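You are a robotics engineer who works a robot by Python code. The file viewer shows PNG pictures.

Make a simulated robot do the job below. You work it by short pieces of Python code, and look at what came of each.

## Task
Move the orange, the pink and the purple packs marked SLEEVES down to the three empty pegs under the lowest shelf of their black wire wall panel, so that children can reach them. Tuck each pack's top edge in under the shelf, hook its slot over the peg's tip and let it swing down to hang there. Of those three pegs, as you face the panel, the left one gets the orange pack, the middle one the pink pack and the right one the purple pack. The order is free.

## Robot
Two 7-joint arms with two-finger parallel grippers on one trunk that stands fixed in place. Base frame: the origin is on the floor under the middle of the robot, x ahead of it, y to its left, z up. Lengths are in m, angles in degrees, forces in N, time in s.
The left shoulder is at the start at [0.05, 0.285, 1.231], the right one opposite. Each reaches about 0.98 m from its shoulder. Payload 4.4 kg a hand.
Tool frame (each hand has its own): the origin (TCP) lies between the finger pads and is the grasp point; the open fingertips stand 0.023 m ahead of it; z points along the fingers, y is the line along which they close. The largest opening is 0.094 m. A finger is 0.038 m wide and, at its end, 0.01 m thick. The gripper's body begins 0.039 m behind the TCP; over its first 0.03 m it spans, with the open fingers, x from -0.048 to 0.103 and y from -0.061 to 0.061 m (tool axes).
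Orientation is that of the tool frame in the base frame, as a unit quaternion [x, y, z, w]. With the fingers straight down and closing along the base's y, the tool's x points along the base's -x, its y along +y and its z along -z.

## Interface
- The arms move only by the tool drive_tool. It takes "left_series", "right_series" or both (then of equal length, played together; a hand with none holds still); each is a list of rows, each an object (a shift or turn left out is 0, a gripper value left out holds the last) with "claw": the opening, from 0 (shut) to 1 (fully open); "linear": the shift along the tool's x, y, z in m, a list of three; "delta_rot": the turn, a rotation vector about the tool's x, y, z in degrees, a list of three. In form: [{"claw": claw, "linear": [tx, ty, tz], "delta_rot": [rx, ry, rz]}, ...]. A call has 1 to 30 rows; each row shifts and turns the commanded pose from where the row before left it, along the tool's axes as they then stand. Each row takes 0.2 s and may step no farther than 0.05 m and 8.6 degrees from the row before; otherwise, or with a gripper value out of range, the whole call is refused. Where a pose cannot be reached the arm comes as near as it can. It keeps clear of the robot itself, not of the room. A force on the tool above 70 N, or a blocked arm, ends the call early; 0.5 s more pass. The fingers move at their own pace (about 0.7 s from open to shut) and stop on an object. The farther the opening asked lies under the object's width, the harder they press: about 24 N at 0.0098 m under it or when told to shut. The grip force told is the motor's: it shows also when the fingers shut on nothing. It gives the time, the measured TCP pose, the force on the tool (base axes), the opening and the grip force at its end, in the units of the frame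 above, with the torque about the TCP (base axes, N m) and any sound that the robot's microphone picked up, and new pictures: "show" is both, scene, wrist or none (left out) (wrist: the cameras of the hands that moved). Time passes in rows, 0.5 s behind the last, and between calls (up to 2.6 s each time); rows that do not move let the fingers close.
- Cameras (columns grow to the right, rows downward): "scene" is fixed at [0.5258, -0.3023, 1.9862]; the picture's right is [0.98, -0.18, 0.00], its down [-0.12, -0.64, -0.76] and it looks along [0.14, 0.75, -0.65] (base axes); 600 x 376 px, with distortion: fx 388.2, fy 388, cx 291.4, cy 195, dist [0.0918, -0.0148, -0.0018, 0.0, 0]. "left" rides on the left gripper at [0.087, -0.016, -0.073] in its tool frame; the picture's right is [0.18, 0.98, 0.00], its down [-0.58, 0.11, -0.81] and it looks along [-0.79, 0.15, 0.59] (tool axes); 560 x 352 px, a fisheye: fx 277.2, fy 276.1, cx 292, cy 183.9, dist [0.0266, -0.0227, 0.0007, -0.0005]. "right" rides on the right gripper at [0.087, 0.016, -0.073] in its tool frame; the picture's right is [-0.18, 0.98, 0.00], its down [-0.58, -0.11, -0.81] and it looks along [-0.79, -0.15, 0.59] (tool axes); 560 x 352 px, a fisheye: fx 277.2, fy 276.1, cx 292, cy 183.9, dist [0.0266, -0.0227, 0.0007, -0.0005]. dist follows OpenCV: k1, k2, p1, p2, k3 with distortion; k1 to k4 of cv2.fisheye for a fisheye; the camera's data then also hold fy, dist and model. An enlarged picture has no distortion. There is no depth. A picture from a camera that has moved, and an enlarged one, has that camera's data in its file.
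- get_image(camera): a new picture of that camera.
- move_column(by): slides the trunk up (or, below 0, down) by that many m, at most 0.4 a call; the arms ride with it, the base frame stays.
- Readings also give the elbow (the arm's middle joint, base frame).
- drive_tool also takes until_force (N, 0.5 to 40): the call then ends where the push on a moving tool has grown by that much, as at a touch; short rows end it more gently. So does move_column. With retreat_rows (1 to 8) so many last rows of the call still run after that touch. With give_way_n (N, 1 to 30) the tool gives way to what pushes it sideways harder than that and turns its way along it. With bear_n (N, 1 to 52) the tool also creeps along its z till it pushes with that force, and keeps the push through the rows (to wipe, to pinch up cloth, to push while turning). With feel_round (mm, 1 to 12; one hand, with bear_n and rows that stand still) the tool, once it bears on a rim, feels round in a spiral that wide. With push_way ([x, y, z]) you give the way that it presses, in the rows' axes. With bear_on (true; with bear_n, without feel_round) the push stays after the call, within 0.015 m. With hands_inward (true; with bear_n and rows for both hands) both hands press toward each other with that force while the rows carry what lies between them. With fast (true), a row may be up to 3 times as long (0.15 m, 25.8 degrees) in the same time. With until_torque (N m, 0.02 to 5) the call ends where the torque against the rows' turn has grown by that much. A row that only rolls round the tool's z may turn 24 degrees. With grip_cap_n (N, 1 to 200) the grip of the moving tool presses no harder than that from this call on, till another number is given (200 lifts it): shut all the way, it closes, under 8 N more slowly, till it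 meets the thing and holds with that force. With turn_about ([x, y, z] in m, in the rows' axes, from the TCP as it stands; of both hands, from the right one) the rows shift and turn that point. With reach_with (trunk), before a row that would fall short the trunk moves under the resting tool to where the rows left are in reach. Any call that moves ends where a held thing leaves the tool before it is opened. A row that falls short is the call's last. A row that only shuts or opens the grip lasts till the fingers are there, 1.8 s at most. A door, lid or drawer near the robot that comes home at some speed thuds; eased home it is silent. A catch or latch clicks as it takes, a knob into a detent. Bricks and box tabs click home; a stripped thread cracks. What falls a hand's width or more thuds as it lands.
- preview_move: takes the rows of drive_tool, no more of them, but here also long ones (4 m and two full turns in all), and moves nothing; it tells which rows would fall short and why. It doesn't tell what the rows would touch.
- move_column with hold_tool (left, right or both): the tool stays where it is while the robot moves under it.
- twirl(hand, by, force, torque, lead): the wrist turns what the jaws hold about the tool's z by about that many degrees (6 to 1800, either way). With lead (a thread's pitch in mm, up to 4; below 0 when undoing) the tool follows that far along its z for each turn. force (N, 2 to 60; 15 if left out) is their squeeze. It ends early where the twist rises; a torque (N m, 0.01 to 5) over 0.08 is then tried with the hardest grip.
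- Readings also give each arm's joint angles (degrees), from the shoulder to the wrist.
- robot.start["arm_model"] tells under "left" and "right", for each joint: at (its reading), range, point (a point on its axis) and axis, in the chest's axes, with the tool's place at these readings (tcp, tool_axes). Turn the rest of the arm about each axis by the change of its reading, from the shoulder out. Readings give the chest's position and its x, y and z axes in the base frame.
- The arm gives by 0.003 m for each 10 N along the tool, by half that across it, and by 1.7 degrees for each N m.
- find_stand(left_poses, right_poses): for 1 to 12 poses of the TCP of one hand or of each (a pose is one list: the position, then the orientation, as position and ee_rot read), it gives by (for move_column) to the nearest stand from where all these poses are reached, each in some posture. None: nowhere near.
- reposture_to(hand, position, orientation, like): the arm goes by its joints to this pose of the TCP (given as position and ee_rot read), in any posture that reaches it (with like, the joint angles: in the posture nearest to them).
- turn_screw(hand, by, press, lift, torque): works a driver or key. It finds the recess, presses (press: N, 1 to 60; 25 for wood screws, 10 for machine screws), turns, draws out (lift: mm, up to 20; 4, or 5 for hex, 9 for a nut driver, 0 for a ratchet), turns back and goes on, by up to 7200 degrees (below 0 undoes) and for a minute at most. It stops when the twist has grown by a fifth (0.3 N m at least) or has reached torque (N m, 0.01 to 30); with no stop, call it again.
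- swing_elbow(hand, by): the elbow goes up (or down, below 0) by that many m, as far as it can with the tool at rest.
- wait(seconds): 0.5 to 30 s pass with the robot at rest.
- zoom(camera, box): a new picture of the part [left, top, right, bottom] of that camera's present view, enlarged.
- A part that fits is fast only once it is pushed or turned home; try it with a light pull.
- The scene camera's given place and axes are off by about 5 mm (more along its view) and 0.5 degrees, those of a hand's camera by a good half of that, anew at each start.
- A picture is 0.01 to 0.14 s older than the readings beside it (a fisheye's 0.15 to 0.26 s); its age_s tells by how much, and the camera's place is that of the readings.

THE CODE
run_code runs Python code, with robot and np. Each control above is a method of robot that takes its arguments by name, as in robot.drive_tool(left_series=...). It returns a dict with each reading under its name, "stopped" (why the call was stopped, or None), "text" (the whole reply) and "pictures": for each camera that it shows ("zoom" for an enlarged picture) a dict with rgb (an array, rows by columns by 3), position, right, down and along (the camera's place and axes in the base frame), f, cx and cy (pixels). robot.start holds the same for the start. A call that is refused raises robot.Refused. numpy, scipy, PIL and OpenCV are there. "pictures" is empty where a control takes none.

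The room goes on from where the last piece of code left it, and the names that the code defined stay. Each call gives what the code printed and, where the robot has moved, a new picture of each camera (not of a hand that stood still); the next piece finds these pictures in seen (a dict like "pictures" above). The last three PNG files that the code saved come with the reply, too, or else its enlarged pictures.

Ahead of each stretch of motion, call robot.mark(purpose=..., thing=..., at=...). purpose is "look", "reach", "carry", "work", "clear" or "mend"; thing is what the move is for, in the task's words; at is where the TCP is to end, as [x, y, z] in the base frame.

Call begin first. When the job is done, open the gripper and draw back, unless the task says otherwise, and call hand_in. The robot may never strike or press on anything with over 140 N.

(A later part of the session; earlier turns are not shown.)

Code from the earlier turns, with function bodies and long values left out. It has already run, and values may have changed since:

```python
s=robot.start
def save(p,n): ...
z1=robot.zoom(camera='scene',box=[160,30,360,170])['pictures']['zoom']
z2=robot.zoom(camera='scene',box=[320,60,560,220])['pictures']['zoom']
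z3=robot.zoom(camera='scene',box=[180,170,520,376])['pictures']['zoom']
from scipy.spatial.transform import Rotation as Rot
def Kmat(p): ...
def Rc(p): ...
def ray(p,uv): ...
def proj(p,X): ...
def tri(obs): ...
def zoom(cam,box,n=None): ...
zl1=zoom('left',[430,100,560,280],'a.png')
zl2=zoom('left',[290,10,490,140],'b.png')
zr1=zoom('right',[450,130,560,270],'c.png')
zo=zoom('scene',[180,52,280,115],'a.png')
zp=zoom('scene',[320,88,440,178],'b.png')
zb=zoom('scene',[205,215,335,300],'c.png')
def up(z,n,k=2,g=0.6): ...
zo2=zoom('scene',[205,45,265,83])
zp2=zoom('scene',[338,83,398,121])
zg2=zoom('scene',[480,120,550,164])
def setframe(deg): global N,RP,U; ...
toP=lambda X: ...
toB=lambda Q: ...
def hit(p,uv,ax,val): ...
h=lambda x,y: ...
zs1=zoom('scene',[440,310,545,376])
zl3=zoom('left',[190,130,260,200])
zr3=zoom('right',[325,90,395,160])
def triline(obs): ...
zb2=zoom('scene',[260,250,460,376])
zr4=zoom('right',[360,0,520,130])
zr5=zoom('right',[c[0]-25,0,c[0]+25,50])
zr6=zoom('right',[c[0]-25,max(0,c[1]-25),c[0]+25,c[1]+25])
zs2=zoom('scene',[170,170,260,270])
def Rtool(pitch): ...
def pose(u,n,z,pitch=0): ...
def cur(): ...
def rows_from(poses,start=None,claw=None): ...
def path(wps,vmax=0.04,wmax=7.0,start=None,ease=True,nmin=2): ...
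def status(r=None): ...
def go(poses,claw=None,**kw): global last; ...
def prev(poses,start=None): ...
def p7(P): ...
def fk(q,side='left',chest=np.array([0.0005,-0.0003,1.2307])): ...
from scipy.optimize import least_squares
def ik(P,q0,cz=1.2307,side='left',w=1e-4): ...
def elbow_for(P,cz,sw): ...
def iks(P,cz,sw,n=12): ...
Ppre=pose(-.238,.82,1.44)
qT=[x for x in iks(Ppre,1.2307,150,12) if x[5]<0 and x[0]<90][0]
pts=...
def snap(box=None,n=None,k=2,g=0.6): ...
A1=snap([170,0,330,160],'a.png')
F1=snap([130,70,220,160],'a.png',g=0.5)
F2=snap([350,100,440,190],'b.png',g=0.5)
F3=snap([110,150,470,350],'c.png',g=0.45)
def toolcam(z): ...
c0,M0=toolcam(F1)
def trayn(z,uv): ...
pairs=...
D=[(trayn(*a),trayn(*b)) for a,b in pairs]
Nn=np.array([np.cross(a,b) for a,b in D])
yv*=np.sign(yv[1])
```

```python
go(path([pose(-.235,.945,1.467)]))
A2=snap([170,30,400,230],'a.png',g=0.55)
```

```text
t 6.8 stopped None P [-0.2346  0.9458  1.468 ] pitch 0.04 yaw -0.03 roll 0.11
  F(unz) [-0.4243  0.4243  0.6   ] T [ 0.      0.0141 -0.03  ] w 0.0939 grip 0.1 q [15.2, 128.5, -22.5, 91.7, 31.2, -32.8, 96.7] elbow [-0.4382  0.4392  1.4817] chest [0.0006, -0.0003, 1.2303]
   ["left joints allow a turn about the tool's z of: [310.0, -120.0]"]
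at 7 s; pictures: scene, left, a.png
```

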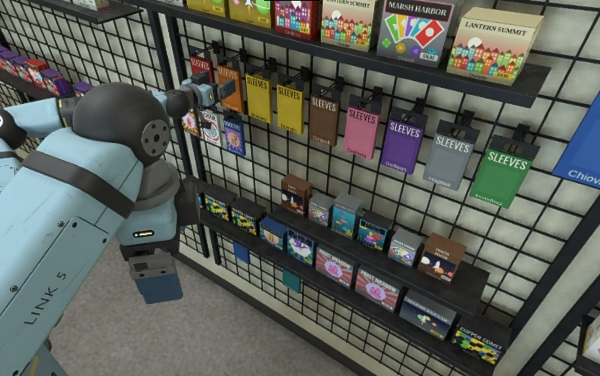

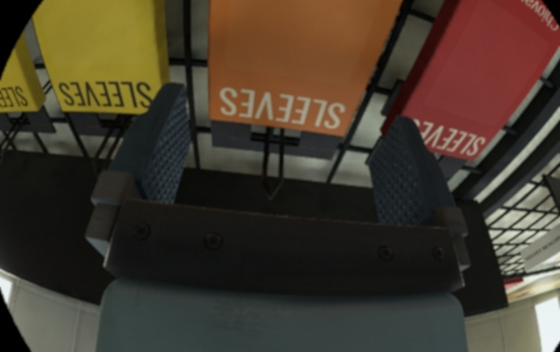

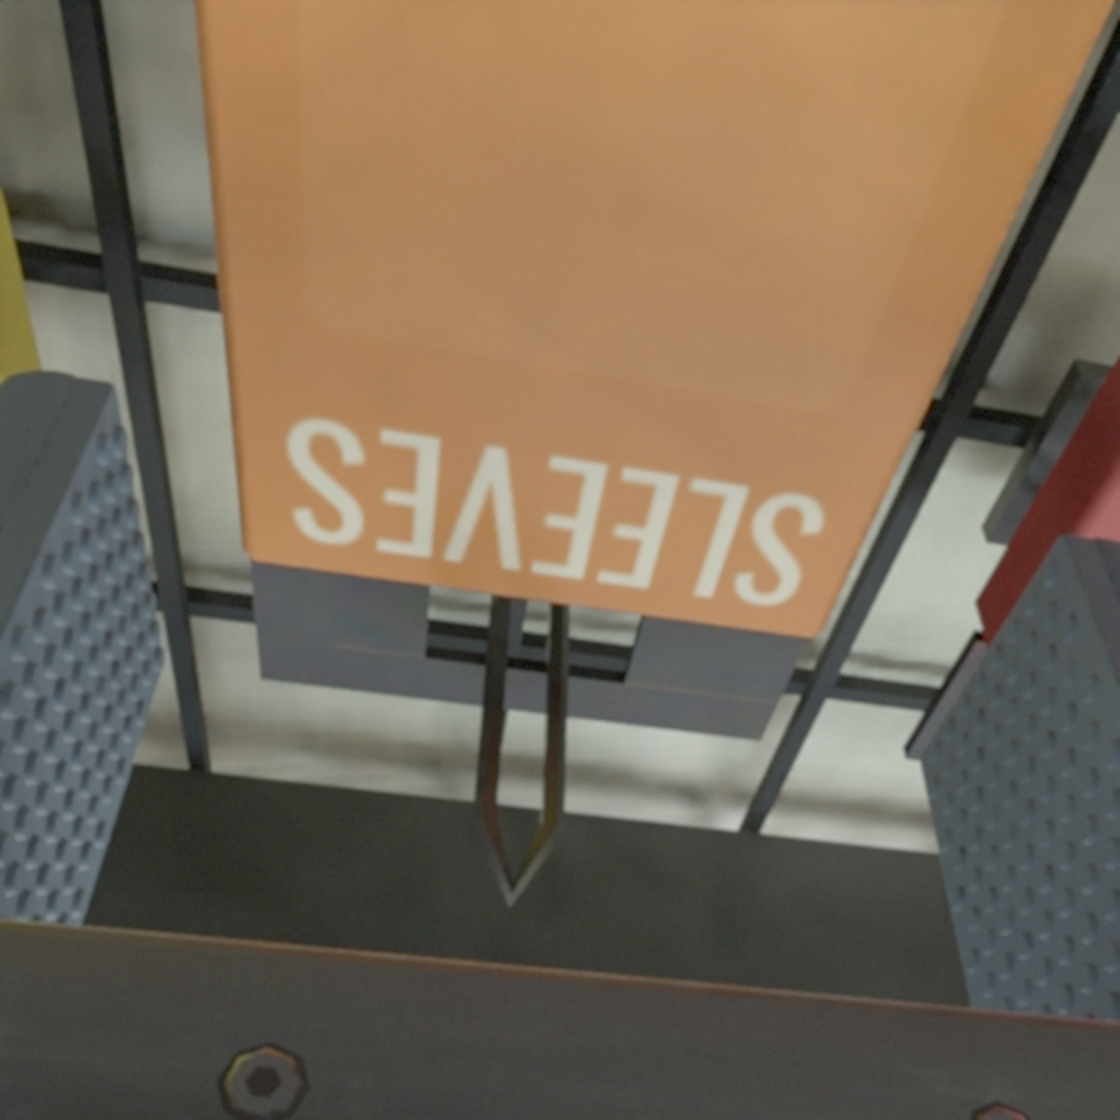

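```python
tcpL0=(np.array(s['left_position']),Rot.from_quat(s['left_ee_rot']));tcpR0=(np.array(s['right_position']),Rot.from_quat(s['right_ee_rot']))
for z in (zl1,zl2,zl3): z['cam']='L'
for z in (zr1,zr3,zr4,zr5,zr6): z['cam']='R'
for z in (z1,z2,z3,zo,zp,zb,zo2,zp2,zg2,zs1,zs2,zb2): z['cam']='S'
CAL={k:np.zeros(6) for k in 'LRS'}
def cal(z,C=None):
    C=C or CAL;c=C[z.get('cam','L')];M=Rc(z);M2=M@Rot.from_rotvec(c[3:]).as_matrix()
    o=dict(z);o['position']=z['position']+M@c[:3];o['right'],o['down'],o['along']=M2.T;return o
OBS={k:list(v) for k,v in pts.items()} if isinstance(pts,dict) else {}
OBS={'oTL':[(zo2,h(233,394)),(A1,h(1002,622)),(A2,h(820,639)),(zl1,(324,424))],'oTR':[(zo2,h(660,527)),(A1,h(522,540)),(A2,h(246,560)),(zl1,(193,442))],
 'ohTL':[(zo2,h(226,179)),(A1,h(964,745)),(A2,h(761,739)),(zl1,(346,463))],'ohTR':[(zo2,h(668,303)),(A1,h(521,678)),(A2,h(261,679)),(zl1,(209,479))],
 'oslotL':[(zo2,h(366,284)),(A1,h(838,681)),(A2,h(625,683))],'oslotR':[(zo2,h(534,333)),(A1,h(665,656)),(A2,h(426,657))],
 'otip':[(zo2,h(253,360)),(A1,h(738,834)),(A2,h(510,907))],
 'oBR':[(zo,(368,360)),(zl1,(127,307))],'oBL':[(zo,(249,318)),(zl1,(232,283))],
 'pTL':[(zp2,h(206,463)),(zr1,(487,291))],'pTR':[(zp2,h(812,653)),(zr1,(325,335))],'pBR':[(zp,(265,301)),(zr1,(222,198))],'pBL':[(zp,(149,260)),(zr1,(347,146))],
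 'uTL':[(zp,(341,130)),(zr1,(276,348))],'uTR':[(zp,(478,171)),(zr1,(157,378))],'uBL':[(zp,(306,317)),(zr1,(184,215))],
 'bBL':[(zb,(143,189)),(zl2,(295,222))],'bBR':[(zb,(203,221)),(zl2,(246,251))],'tBL':[(zb,(357,309)),(zl2,(149,307)),(zr4,h(619,262))],'tBR':[(zb,(428,349)),(zl2,(110,329)),(zr4,h(509,371))],
 'lipB':[(zl3,h(235,500)),(zr3,h(231,652))],'lipT':[(zl3,h(224,548)),(zr3,h(240,698))],
 'boxBL':[(zs1,h(134,390)),(zl3,h(672,463)),(zr3,h(699,471))],'boxBR':[(zs1,h(619,638)),(zl3,h(386,619)),(zr3,h(386,751))],'boxTR':[(zs1,h(764,424)),(zl3,h(327,906)),(zr3,h(436,1014))],
 's2lipB':[(zs1,h(391,127)),(zl3,h(341,1026)),(zr3,h(642,1019))],'s2lipT':[(zs1,h(418,77)),(zl3,h(328,1089)),(zr3,h(655,1085))]}
def bundle(extra=None,show=True):
    global CAL,PT
    keys=list(OBS);X0=np.array([tri([(cal(z),uv) for z,uv in OBS[k]])[0] for k in keys])
    ob=[(i,'LRS'.index(z.get('cam','L')),z['position'],Rc(z),Rc(z).T@ray(z,uv)) for i,k in enumerate(keys) for z,uv in OBS[k]]
    I=np.array([o[0] for o in ob]);Ci=np.array([o[1] for o in ob]);Po=np.array([o[2] for o in ob]);Ms=np.array([o[3] for o in ob]);Dc=np.array([o[4] for o in ob])
    def f(x):
        C=x[:18].reshape(3,6);X=x[18:].reshape(-1,3);Rr=Rot.from_rotvec(C[:,3:]).as_matrix()
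        o=Po+np.einsum('kij,kj->ki',Ms,C[Ci,:3]);d=np.einsum('kij,kjl,kl->ki',Ms,Rr[Ci],Dc);v=X[I]-o;L=np.linalg.norm(v,axis=1,keepdims=True)
        r=[(np.cross(v,d)/(0.0003+0.0007*L)).ravel(),(C/np.array([[.003]*3+[.005]*3]*2+[[.005,.005,.008]+[.009]*3])).ravel()]
        c=c0+M0@C[0,:3];Q=M0@Rr[0]@M0.T
        for j,(a,b) in enumerate(D):
            a=Q@a;b=Q@b;m=np.array([1,-1,1.]);A=np.array([a,-b*m]).T;t=np.linalg.lstsq(A,c*m-c,rcond=None)[0];e=A@t-(c*m-c);r.append(e/0.0003)
            if j<2:
                Xf=c+t[0]*a;r.append(np.array([(Xf[1]+0.0475)/.0004,(Xf[2]-.0232)/.0006,(Xf[0]-(.0187 if j==0 else -.0187))/.0005]))
        if extra: r.append(extra(dict(zip(keys,toP(X)))))
        return np.concatenate(r)
    r=least_squares(f,np.r_[np.concatenate([CAL[k] for k in 'LRS']),X0.ravel()],loss='soft_l1',x_scale=0.001)
    CAL=dict(zip('LRS',r.x[:18].reshape(3,6)));PT=dict(zip(keys,toP(r.x[18:].reshape(-1,3))))
    if show:
        print('cost',r.cost,len(r.fun),CAL)
        for k in keys: print(k,PT[k],tri([(cal(z),uv) for z,uv in OBS[k]])[1])
bundle()
```

```text
cost 21.507391391775435 258 {'L': array([ 0.0032,  0.0007, -0.0007, -0.0013, -0.005 , -0.0002]), 'R': array([0.0004, 0.0003, 0.0002, 0.0034, 0.0014, 0.001 ]), 'S': array([-0.0042,  0.0007,  0.0007, -0.0034,  0.0031,  0.0022])}
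oTL [-0.2774  1.0013  1.4975] [0.0009, 0.0005, 0.0004, 0.0006]
oTR [-0.19    1.0003  1.497 ] [0.0004, 0.0005, 0.0005, 0.0005]
ohTL [-0.2774  1.0064  1.5277] [0.0005, 0.0009, 0.0004, 0.0008]
ohTR [-0.1892  1.0059  1.528 ] [0.0008, 0.0005, 0.0004, 0.0009]
oslotL [-0.2503  1.0065  1.5182] [0.0001, 0.0002, 0.0004]
oslotR [-0.2165  1.0065  1.5186] [0.0002, 0.0005, 0.0006]
otip [-0.2334  0.9634  1.5246] [0.0001, 0.0004, 0.0004]
oBR [-0.1938  1.0028  1.3571] [0.0009, 0.0009]
oBL [-0.2799  1.0031  1.3585] [0.0004, 0.0004]
pTL [0.1858 0.993  1.4993] [0.0004, 0.0004]
pTR [0.2702 0.9964 1.4974] [0.0008, 0.0008]
pBR [0.2699 0.9977 1.3606] [0.0001, 0.0001]
pBL [0.1858 0.994  1.3627] [0.0, 0.0]
uTL [0.2997 0.9962 1.4974] [0.0, 0.0]
uTR [0.3829 0.9992 1.4947] [0.0012, 0.0012]
uBL [0.2997 0.9952 1.3623] [0.0004, 0.0004]
bBL [-0.3169  0.9971  0.5619] [0.0014, 0.0014]
bBR [-0.2284  0.9901  0.5756] [0.0005, 0.0005]
tBL [-0.0359  0.9926  0.5687] [0.0008, 0.0002, 0.0007]
tBR [0.0511 0.9895 0.5731] [0.0017, 0.0017, 0.001]
lipB [0.7543 0.891  0.8349] [0.0001, 0.0001]
lipT [0.7546 0.8919 0.8535] [0.0004, 0.0004]
boxBL [0.6268 0.9483 0.8421] [0.0, 0.0002, 0.0002]
boxBR [0.7535 0.9517 0.8409] [0.0001, 0.0006, 0.0005]
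boxTR [0.7535 0.953  0.9485] [0.0002, 0.0004, 0.0006]
s2lipB [0.6462 0.8916 1.0654] [0.0003, 0.0007, 0.0007]
s2lipT [0.6467 0.8921 1.0851] [0.0001, 0.0001, 0.0002]
at 7 s; pictures: none, as the robot has not moved
```

```python
go(path([pose(-.2336,.972,1.466),pose(-.2336,1.001,1.464)],vmax=0.02))
last=robot.drive_tool(left_series=[{'claw':0.0}]);status()
A3=snap([150,60,430,240],'a.png',g=0.55)
zz=zoom('scene',[180,45,280,125]);up(zz,'b.png')
```

```text
t 8.1 stopped None P [-0.2336  1.0003  1.4634] pitch -0.14 yaw -0.10 roll 0.12
  F(unz) [ 0.2828  0.7071 -0.2   ] T [-0.0141  0.0424  0.    ] w 0.0939 grip 0.2 q [4.9, 125.6, -16.0, 81.2, 31.2, -28.7, 96.0] elbow [-0.4096  0.482   1.4718] chest [-0.0005, 0.0, 1.2302]
   ["left joints allow a turn about the tool's z of: [320.0, -120.0]"]
t 9.2 stopped None P [-0.2334  1.0002  1.4636] pitch -0.03 yaw 0.00 roll 0.07
  F(unz) [-0.7778  0.9192 -0.7   ] T [-0.0141 -0.0141  0.02  ] w 0.0861 grip 23.4 q [5.0, 125.6, -16.0, 81.2, 31.2, -28.7, 96.0] elbow [-0.4114  0.4798  1.4692] chest [-0.0003, -0.0001, 1.2302]
   ["left joints allow a turn about the tool's z of: [320.0, -120.0]"]
at 9 s; pictures: scene, left, a.png, b.png
```

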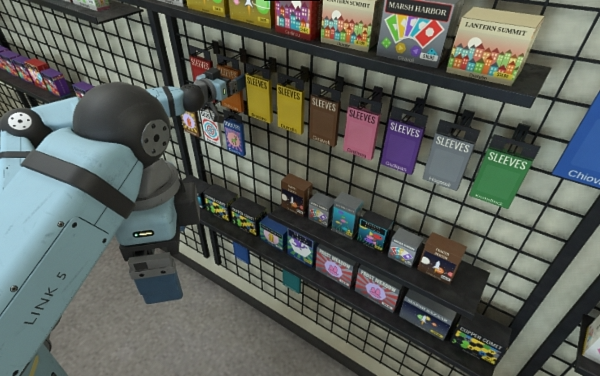

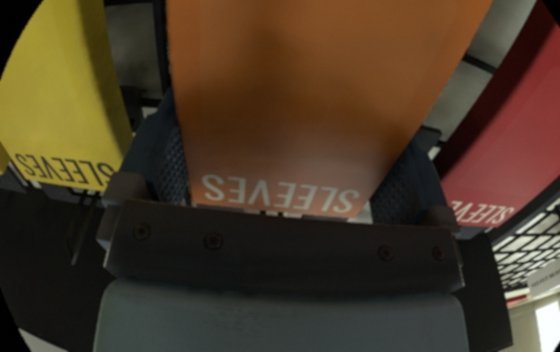

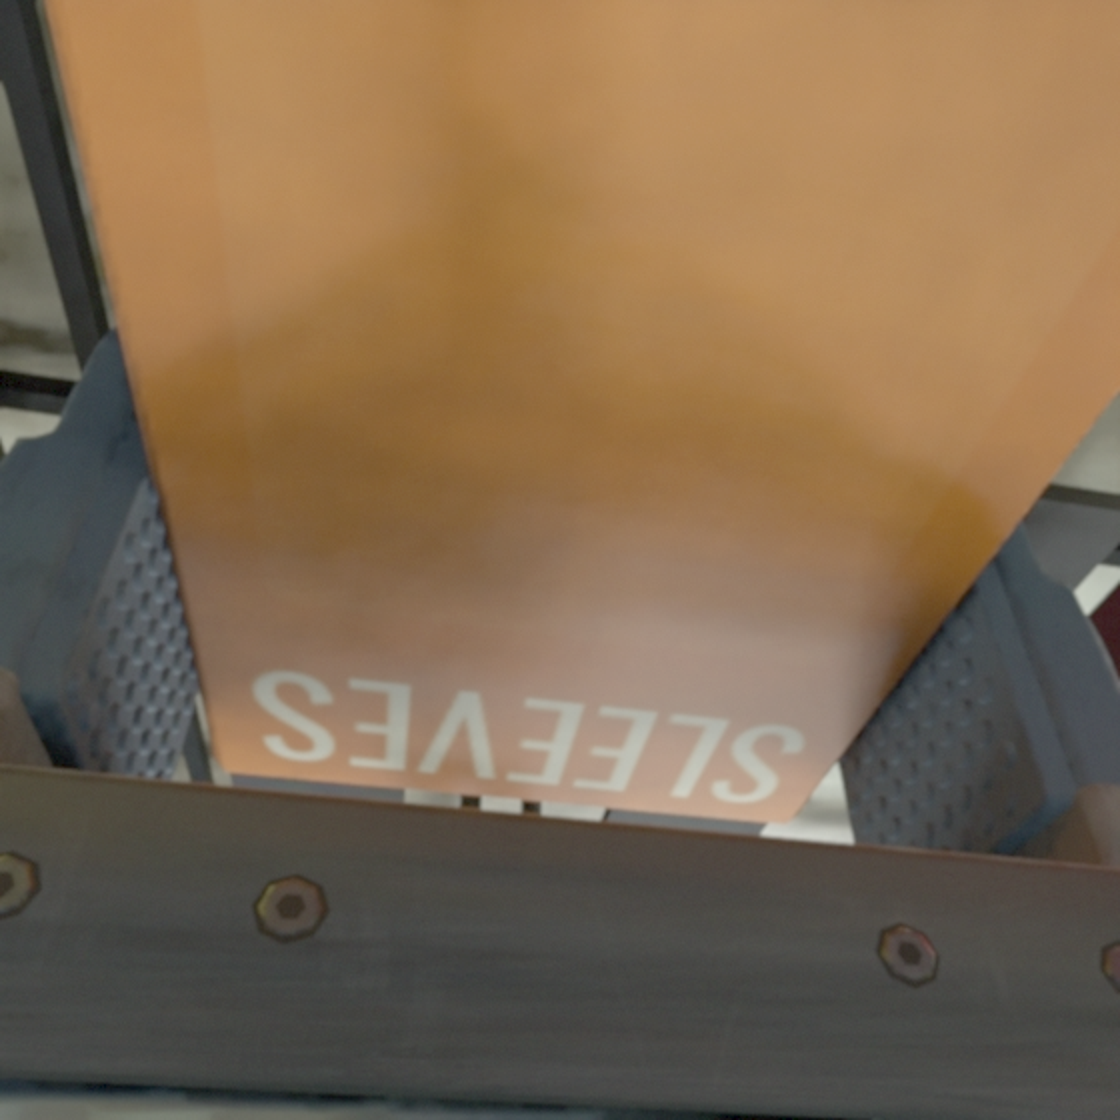

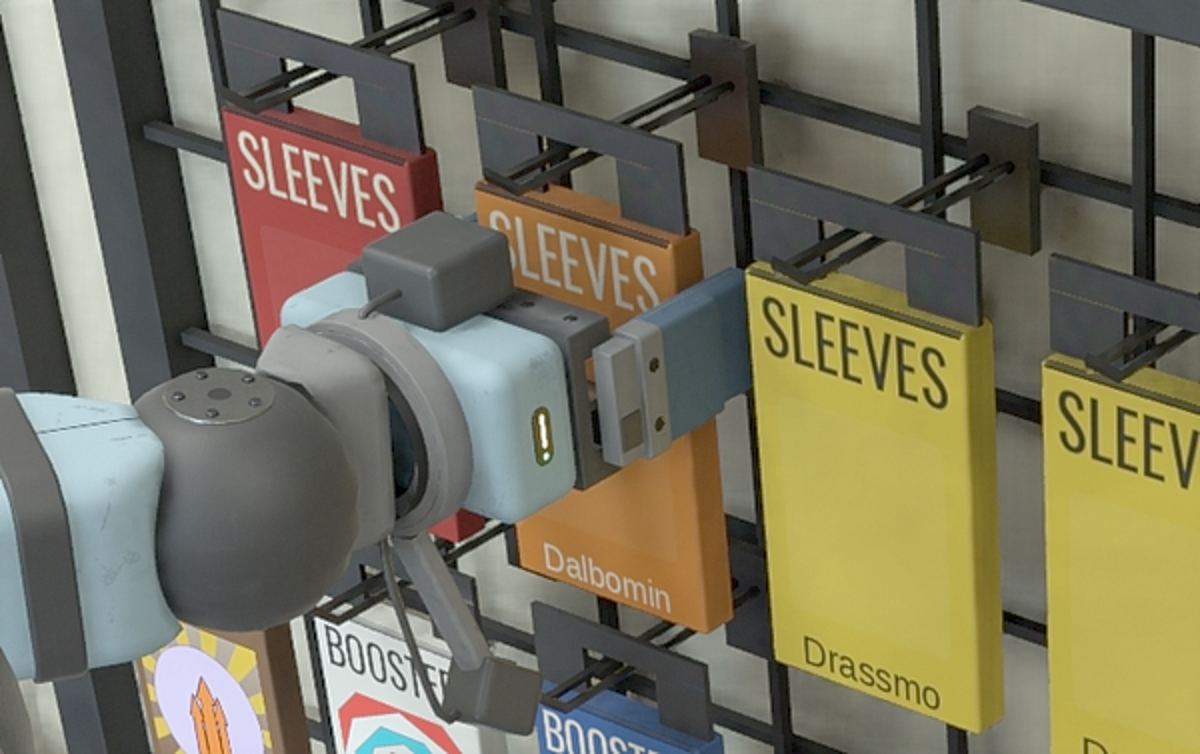

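```python
G_o=cur()
robot.mark(purpose='carry',thing='orange SLEEVES pack',at=[float(x) for x in toB([-.132,1.0,.675])])
go(path([pose(-.2335,.990,1.472),pose(-.2335,.972,1.4765),pose(-.2335,.94,1.478)],vmax=0.012,ease=False),until_force=5)
A4=snap([150,60,430,240],'a.png',g=0.55)
zz=zoom('scene',[170,45,270,125]);up(zz,'b.png')
pp=path([pose(-.2335,.87,1.46,2),pose(-.2335,.815,1.33,8),pose(-.2335,.81,1.0,25)],vmax=0.045)
prev(pp)
prev(pp[2::3]+[pp[-1],pose(-.132,.87,1.0,25),pose(-.132,.94,1.0,25),pose(-.132,1.0,.975,0)])
```

```text
t 12.2 stopped None P [-0.2338  0.9421  1.4779] pitch -0.00 yaw 0.08 roll 0.00
  F(unz) [-0.495   1.0607 -1.    ] T [0. 0. 0.] w 0.0861 grip 24.0 q [15.4, 129.5, -22.3, 91.9, 32.7, -32.7, 96.0] elbow [-0.437   0.4303  1.4862] chest [-0.0006, -0.0009, 1.2305]
   ["left joints allow a turn about the tool's z of: [310.0, -340.0]"]
15 every row is in reach
9 every row is in reach
at 12 s; pictures: scene, left, a.png, b.png
```

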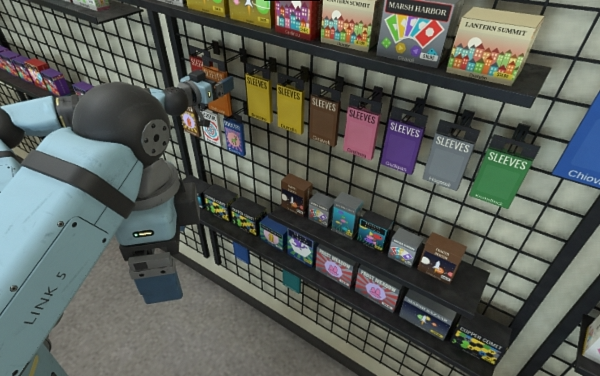

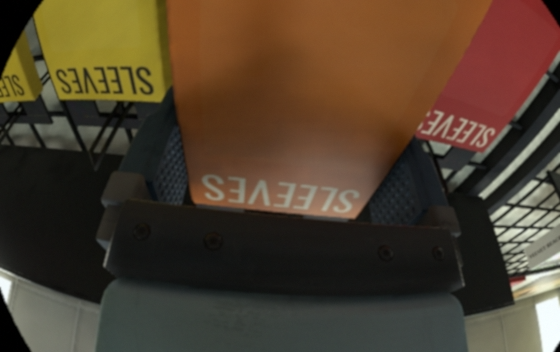

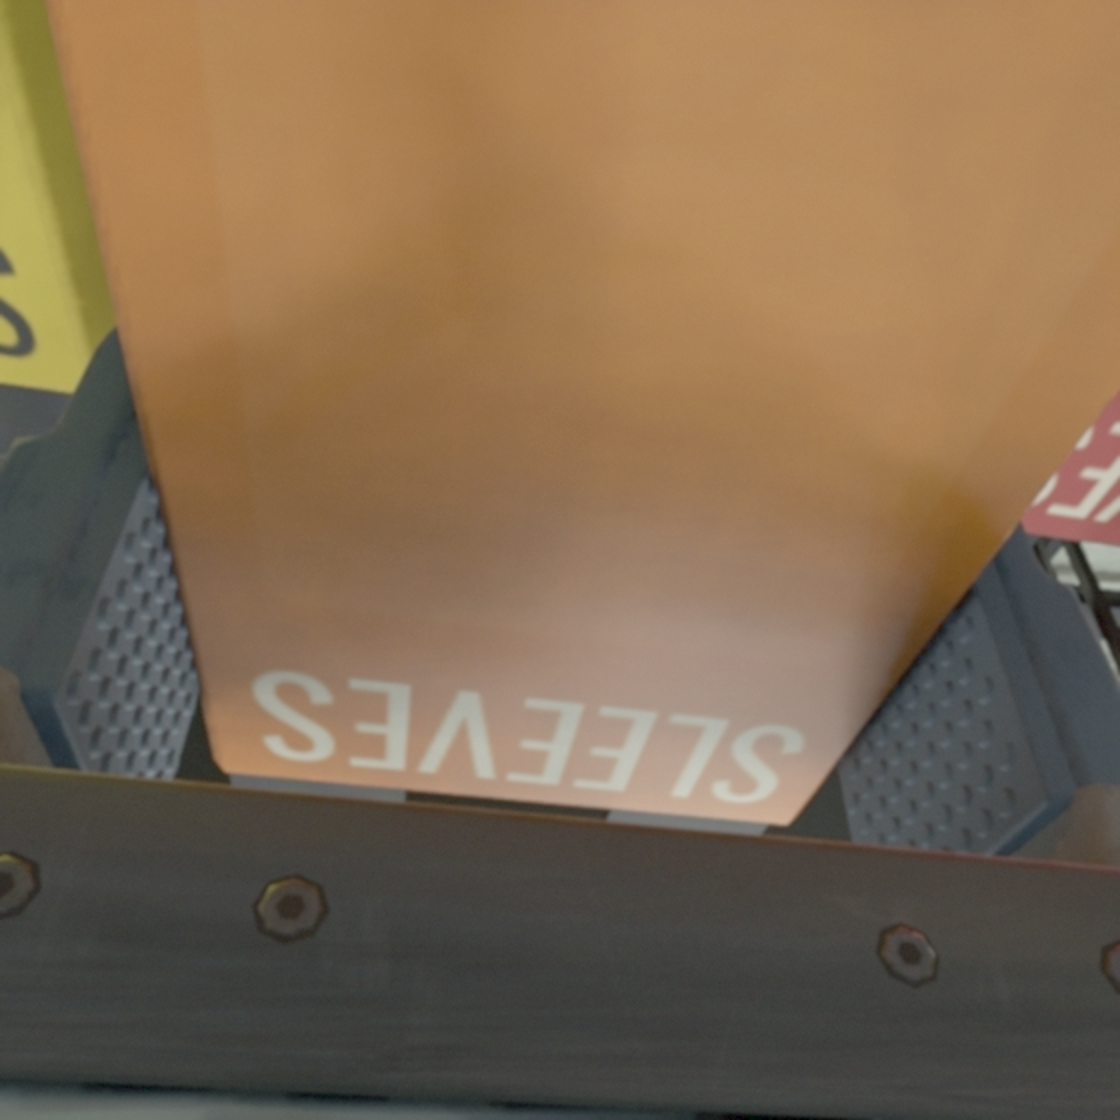

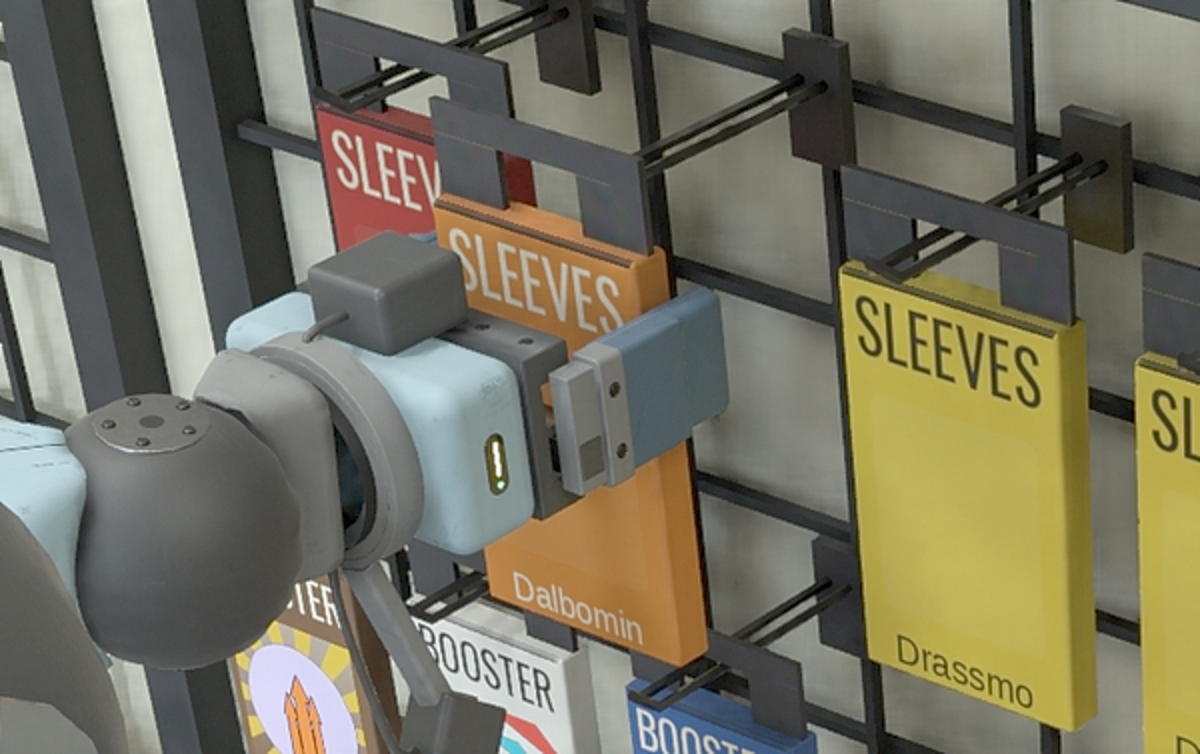

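```python
pp=path([pose(-.225,.87,1.455,2),pose(-.195,.82,1.32,5),pose(-.132,.815,1.0,10)],vmax=0.045)
r=robot.preview_move(left_series=rows_from(pp));print(r['text'])
if 'every row' in r['text']:
    go(pp)
    if not last['stopped'] and toP(cur()[0])[1]<0.825:
        last=robot.move_column(by=-0.3);status()
        B1=snap([20,0,200,150],'a.png',g=0.55)
        zr7=zoom('right',[400,0,540,130],);zr7['cam']='R';up(zr7,'b.png',g=0.55)
```

```text
every row is in reach
t 15.6 stopped None P [-0.1315  0.8154  1.0003] pitch 9.98 yaw 0.01 roll -0.35
  F(unz) [ 0.2828 -0.4243 -0.8   ] T [-0.0212  0.0071 -0.02  ] w 0.0861 grip 23.5 q [20.6, 92.4, -53.8, 116.4, -13.4, -70.9, 119.3] elbow [-0.4581  0.5416  1.2343] chest [-0.0004, -0.0009, 1.23]
   ["left joints allow a turn about the tool's z of: [290.0, -50.0]"]
t 19.6 stopped None P [-0.1331  0.8165  0.7014] pitch 10.06 yaw 0.04 roll -0.31
  F(unz) [-0.0707 -0.0707 -1.5   ] T [ 0.0141 -0.      0.    ] w 0.0861 grip 24.5 q [18.9, 92.5, -52.0, 116.5, -13.3, -70.9, 119.3] elbow [-0.4567  0.541   0.9366] chest [-0.0005, 0.0008, 0.9306]
at 20 s; pictures: scene, right, left, a.png, b.png
```

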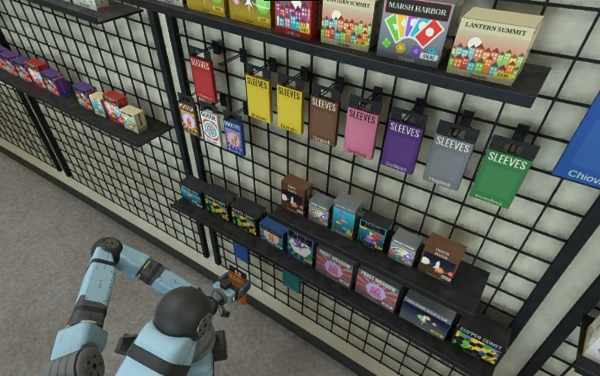

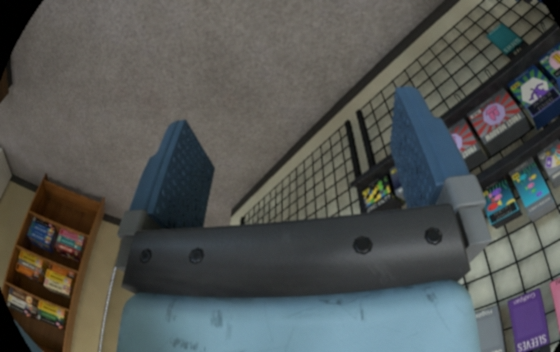

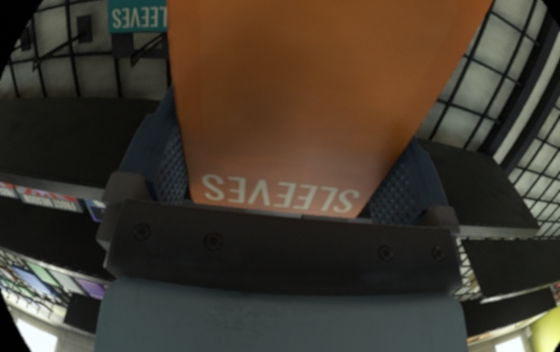

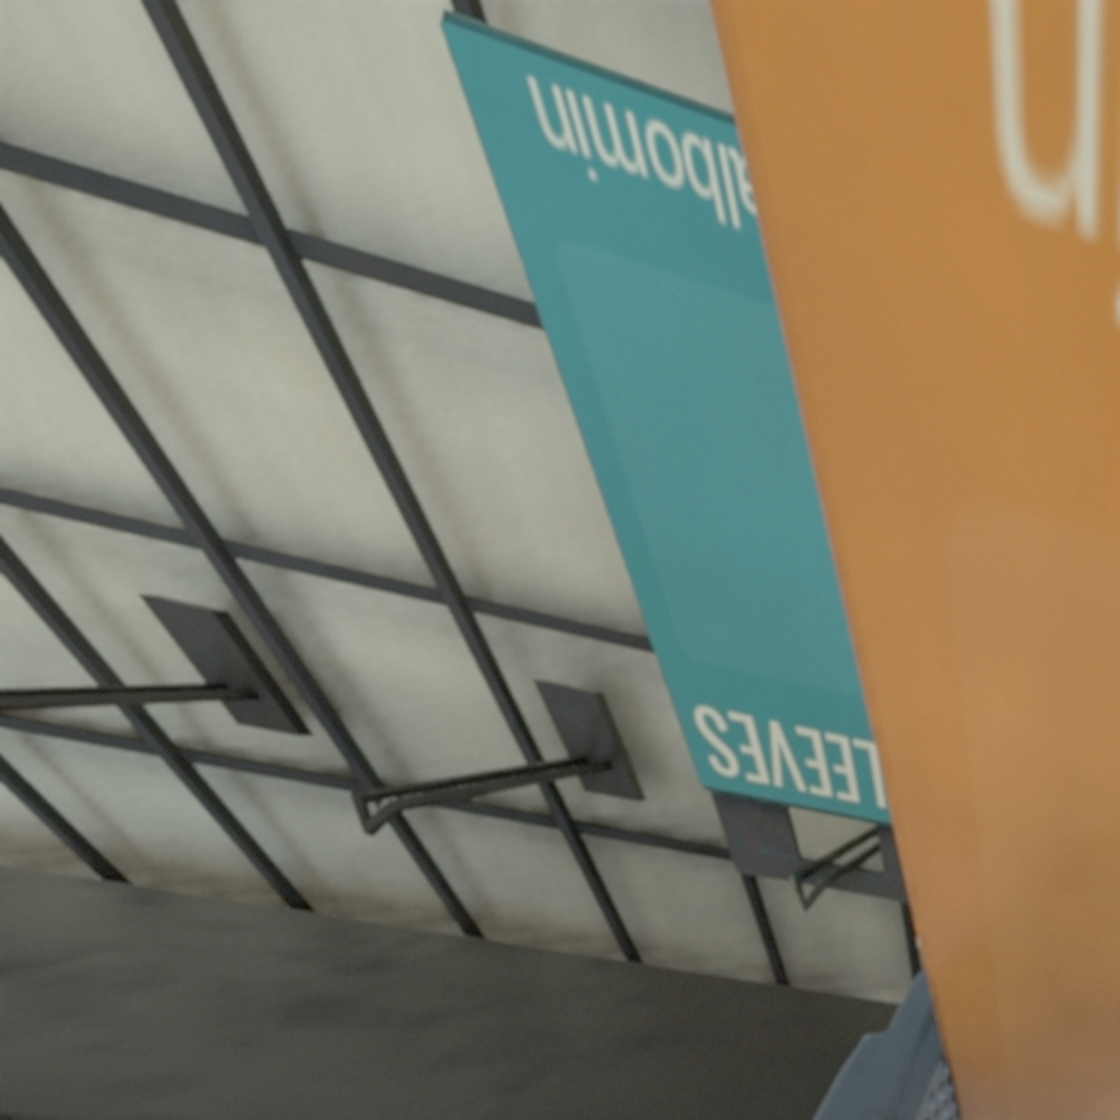

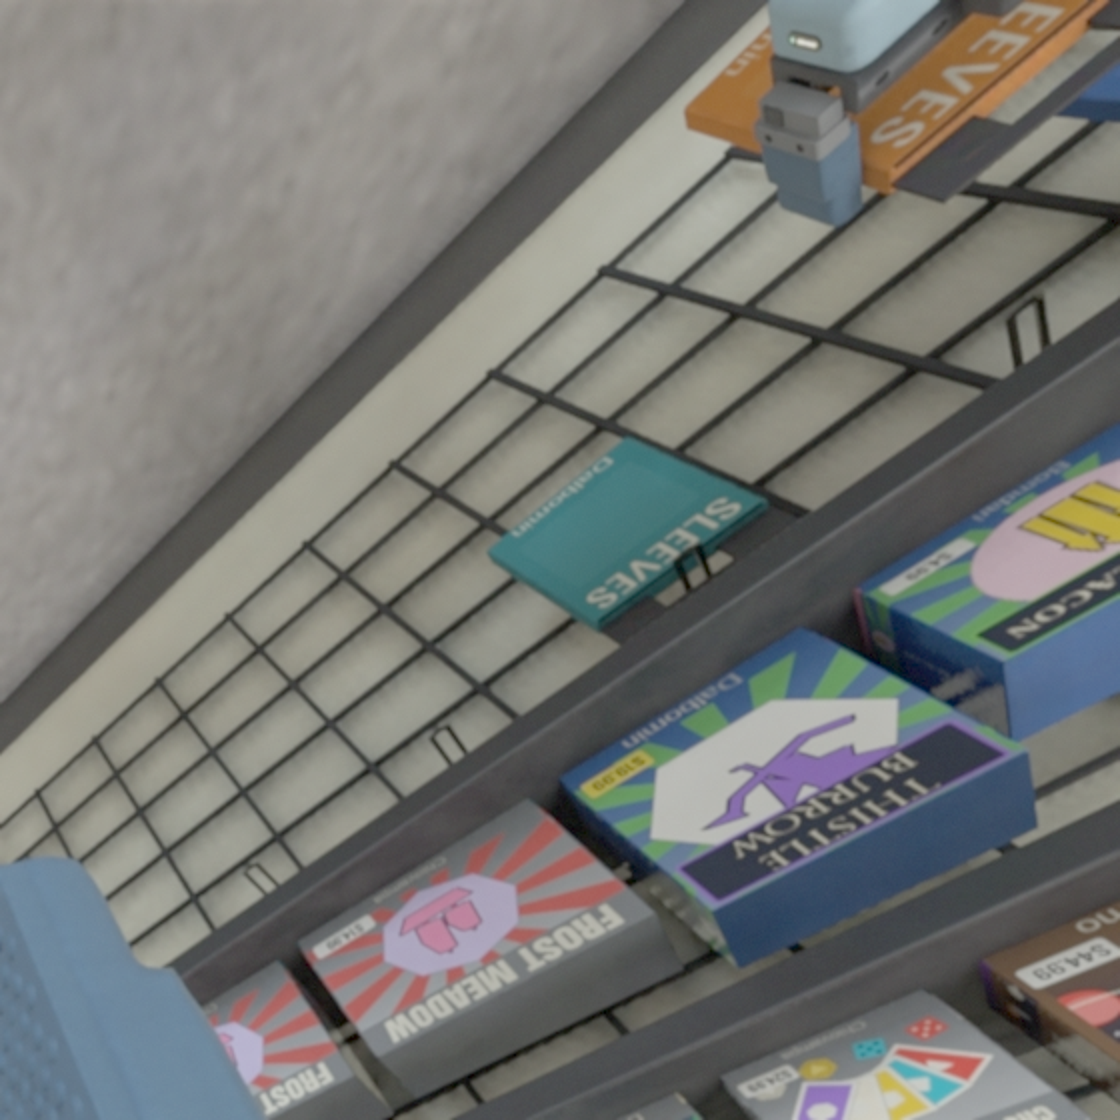

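```python
def zoom_at(cam,Q,half,n=None,g=0.55,k=2):
    p=robot.get_image(camera=cam)['pictures'][cam];p=dict(p);p['cam']={'left':'L','right':'R','scene':'S'}[cam]
    c=proj(cal(p),toB(Q));H,W=p['rgb'].shape[:2];hy=half if cam!='scene' else half*0.63
    box=[c[0]-half,c[1]-hy,c[0]+half,c[1]+hy]
    if cam!='scene' and box[1]<0: box[1]=0;box[3]=max(2*c[1],8)
    box=[max(0,box[0]),max(0,box[1]),min(W,box[2]),min(H,box[3])]
    z=dict(zoom(cam,box));z['cam']=p['cam'];z['tcp']=cur()
    if n: up(z,n,k,g)
    return z
B2=zoom_at('left',[.07,.96,.735],60,'a.png')
B3=zoom_at('left',[.22,.96,.735],25,'b.png')
zr8=zoom_at('right',[-.06,.96,.735],40,'c.png')
```

```text
at 20 s; pictures: a.png, b.png, c.png
```

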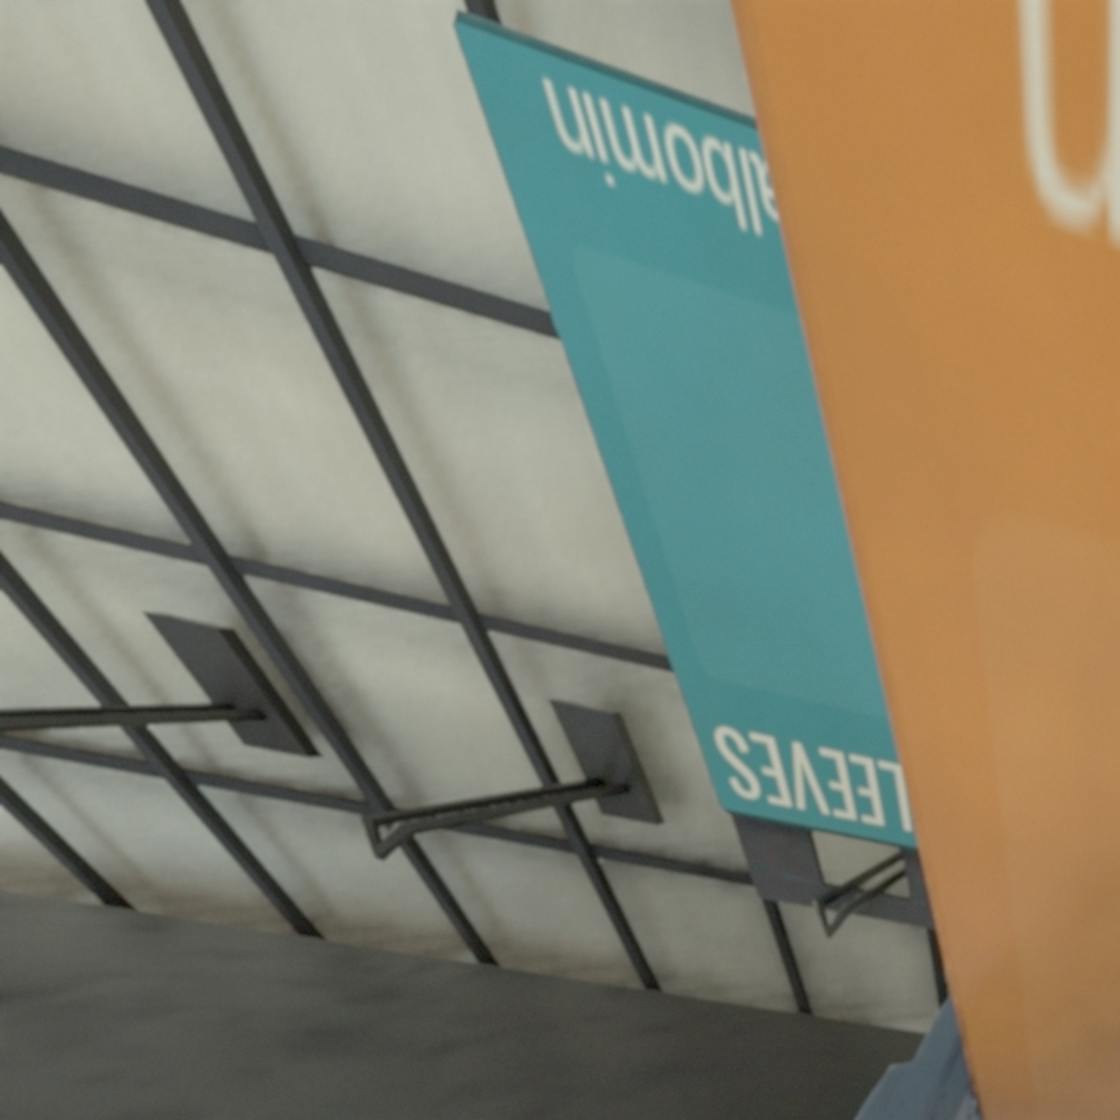

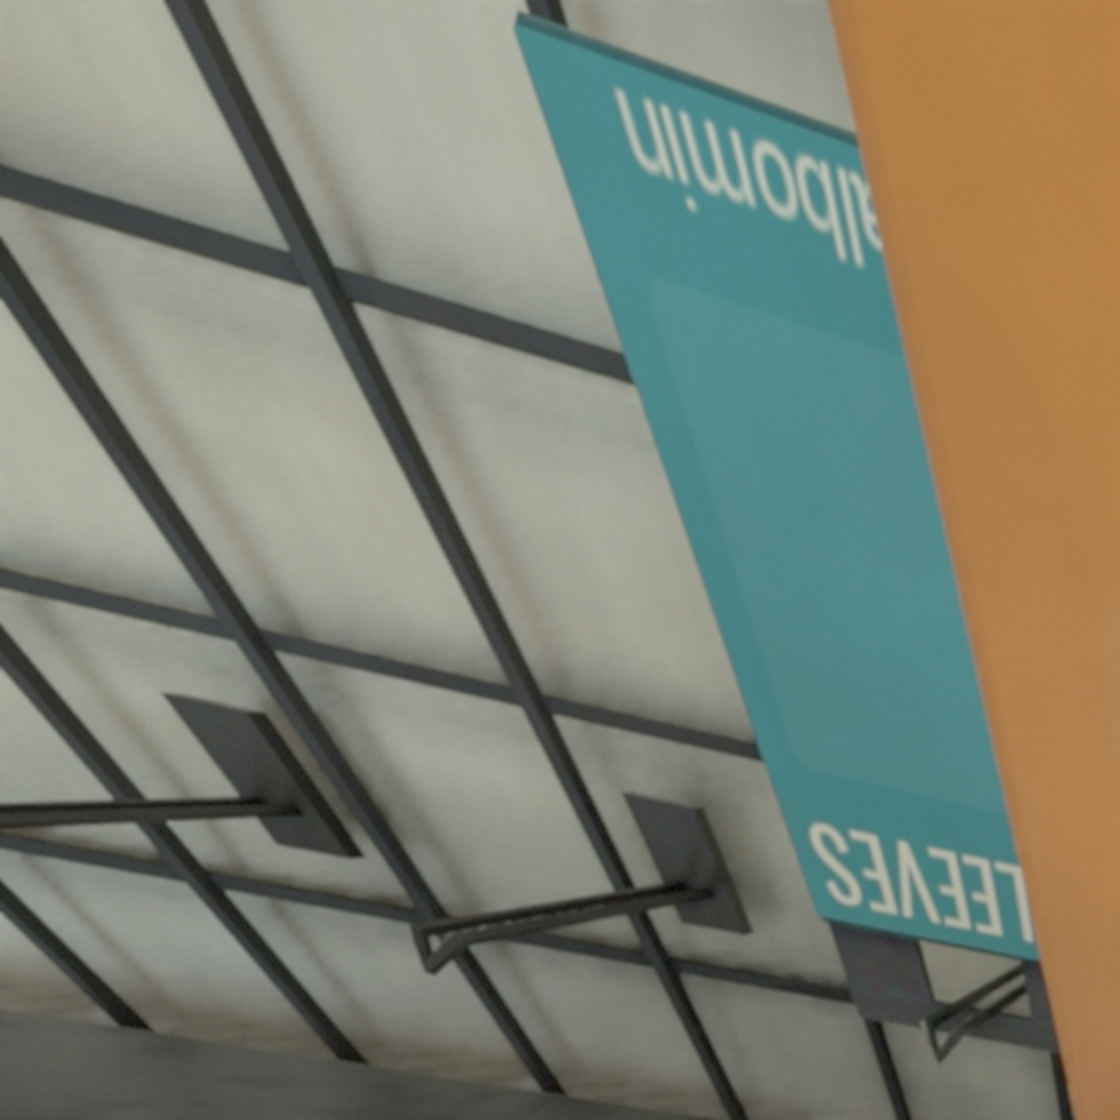

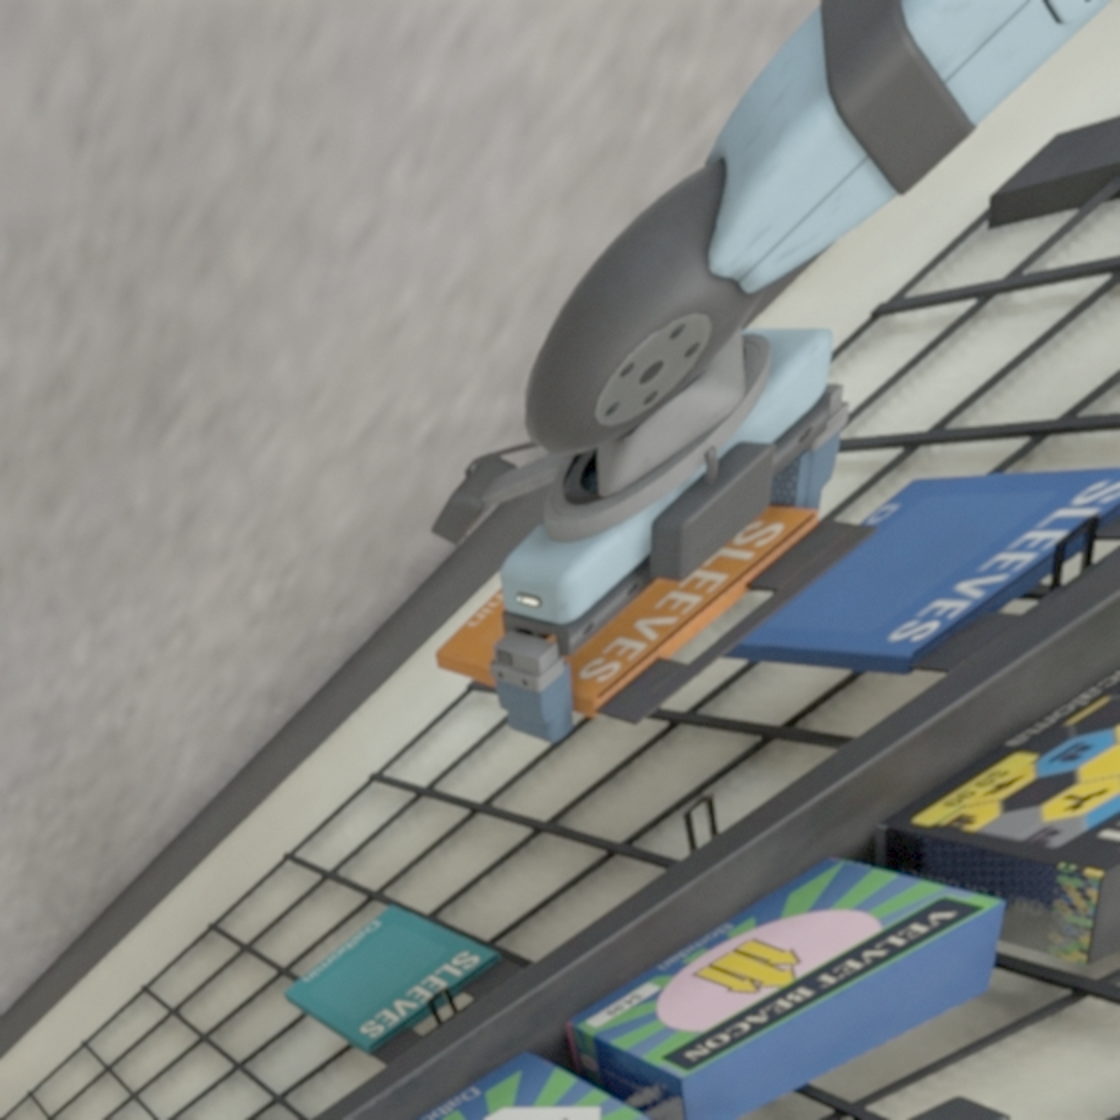

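```python
OBS['tBL']+= [(zr7,h(627,437))];OBS['tBR']+=[(zr7,h(488,543)),(B3,h(515,28))]
OBS['tTR']=[(zr7,h(596,626)),(B3,h(819,916))]
OBS['ttip']=[(zr7,h(686,551)),(B3,h(940,1059))]
OBS['tip1']=[(zr7,h(1024,305)),(zr5,h(670,88))]
OBS['tip2']=[(zr7,h(440,730)),(B3,h(431,970)),(zr6,h(750,385))]
OBS['tip3']=[(zr7,h(253,866)),(zr6,h(232,862))]
bundle()
nt=PT['ttip'][1]
for q_ in [(1024,305),(686,551),(440,730),(253,866)]: print(hit(cal(zr7),h(*q_),2,PT['ttip'][2]))
print('blue tip',hit(cal(zr8),h(1076,528),2,PT['ttip'][2]))
inh=lambda Q,G:G[1].inv().apply(toB(Q)-G[0])
for k in ('ohTR','oTR','oslotR'):
    X=cur()[0]+cur()[1].apply(inh(PT[k],G_o));print(k,inh(PT[k],G_o),(proj(cal(zr7),X)+.5)*2-.5)
print('shelf underside at grid',hit(cal(B1),h(480,937),1,1.082))
B4=snap([0,120,140,230],'a.png',g=0.5)
B5=snap([440,130,560,250],'b.png',g=0.5)
```

```text
cost 31.930166465545554 300 {'L': array([ 0.0034,  0.0008, -0.0006, -0.0001, -0.0056, -0.0005]), 'R': array([-0.0008, -0.0005, -0.0003,  0.0019, -0.0006,  0.0006]), 'S': array([-0.0047,  0.0033, -0.0058, -0.0032,  0.005 ,  0.0005])}
oTL [-0.2772  1.0009  1.4968] [0.0009, 0.0005, 0.0004, 0.0006]
oTR [-0.19    1.      1.4964] [0.0007, 0.0006, 0.0003, 0.0004]
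ohTL [-0.2772  1.0061  1.527 ] [0.0006, 0.0008, 0.0005, 0.0009]
ohTR [-0.1892  1.0057  1.5274] [0.0009, 0.0005, 0.0002, 0.0012]
oslotL [-0.2501  1.0062  1.5176] [0.0001, 0.0002, 0.0004]
oslotR [-0.2164  1.0063  1.518 ] [0.0001, 0.0005, 0.0005]
otip [-0.2334  0.9632  1.5239] [0.0001, 0.0003, 0.0003]
oBR [-0.1938  1.0036  1.3557] [0.0007, 0.0007]
oBL [-0.2799  1.0034  1.3572] [0.0007, 0.0007]
pTL [0.187  0.9955 1.4976] [0.0002, 0.0002]
pTR [0.2719 0.9994 1.4956] [0.0006, 0.0006]
pBR [0.2719 1.0006 1.3579] [0.0001, 0.0001]
pBL [0.1873 0.9964 1.3602] [0.0, 0.0]
uTL [0.3017 0.9994 1.4957] [0.0001, 0.0001]
uTR [0.3856 1.0027 1.4929] [0.0013, 0.0013]
uBL [0.3019 0.9982 1.3596] [0.0004, 0.0004]
bBL [-0.319   1.0022  0.5502] [0.0016, 0.0016]
bBR [-0.2296  0.995   0.5641] [0.0006, 0.0006]
tBL [-0.0348  0.9975  0.5577] [0.0007, 0.0004, 0.0007, 0.0007]
tBR [0.0523 0.9939 0.5599] [0.003, 0.0007, 0.0021, 0.0036, 0.0008]
lipB [0.7626 0.8949 0.8262] [0.0002, 0.0002]
lipT [0.7628 0.8958 0.845 ] [0.0005, 0.0005]
boxBL [0.6333 0.9523 0.8341] [0.0001, 0.0003, 0.0002]
boxBR [0.7613 0.9559 0.8328] [0.0003, 0.0008, 0.0005]
boxTR [0.7612 0.9572 0.9415] [0.0003, 0.0004, 0.0006]
s2lipB [0.6523 0.8949 1.0597] [0.0004, 0.0008, 0.0007]
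s2lipT [0.6528 0.8955 1.0797] [0.0002, 0.0002, 0.0002]
tTR [0.0544 0.9979 0.6971] [0.0007, 0.0007]
ttip [0.0106 0.9652 0.7238] [0.0006, 0.0006]
tip1 [-0.1293  0.9661  0.721 ] [0.0016, 0.0016]
tip2 [0.1498 0.9635 0.7233] [0.001, 0.0005, 0.0007]
tip3 [0.2872 0.9574 0.7312] [0.0012, 0.0012]
[-0.1268  0.9638  0.7238]
[0.0116 0.9642 0.7238]
[0.1496 0.9645 0.7238]
[0.2869 0.9648 0.7238]
blue tip [-0.2651  0.9636  0.7238]
ohTR [-0.0639 -0.0441  0.0055] [942.5698 199.9094]
oTR [-0.0329 -0.0434 -0.0002] [889.6337 171.085 ]
oslotR [-0.0545 -0.0169  0.0062] [1013.0213  124.0481]
shelf underside at grid [0.265  1.082  0.8217]
at 20 s; pictures: a.png, b.png
```

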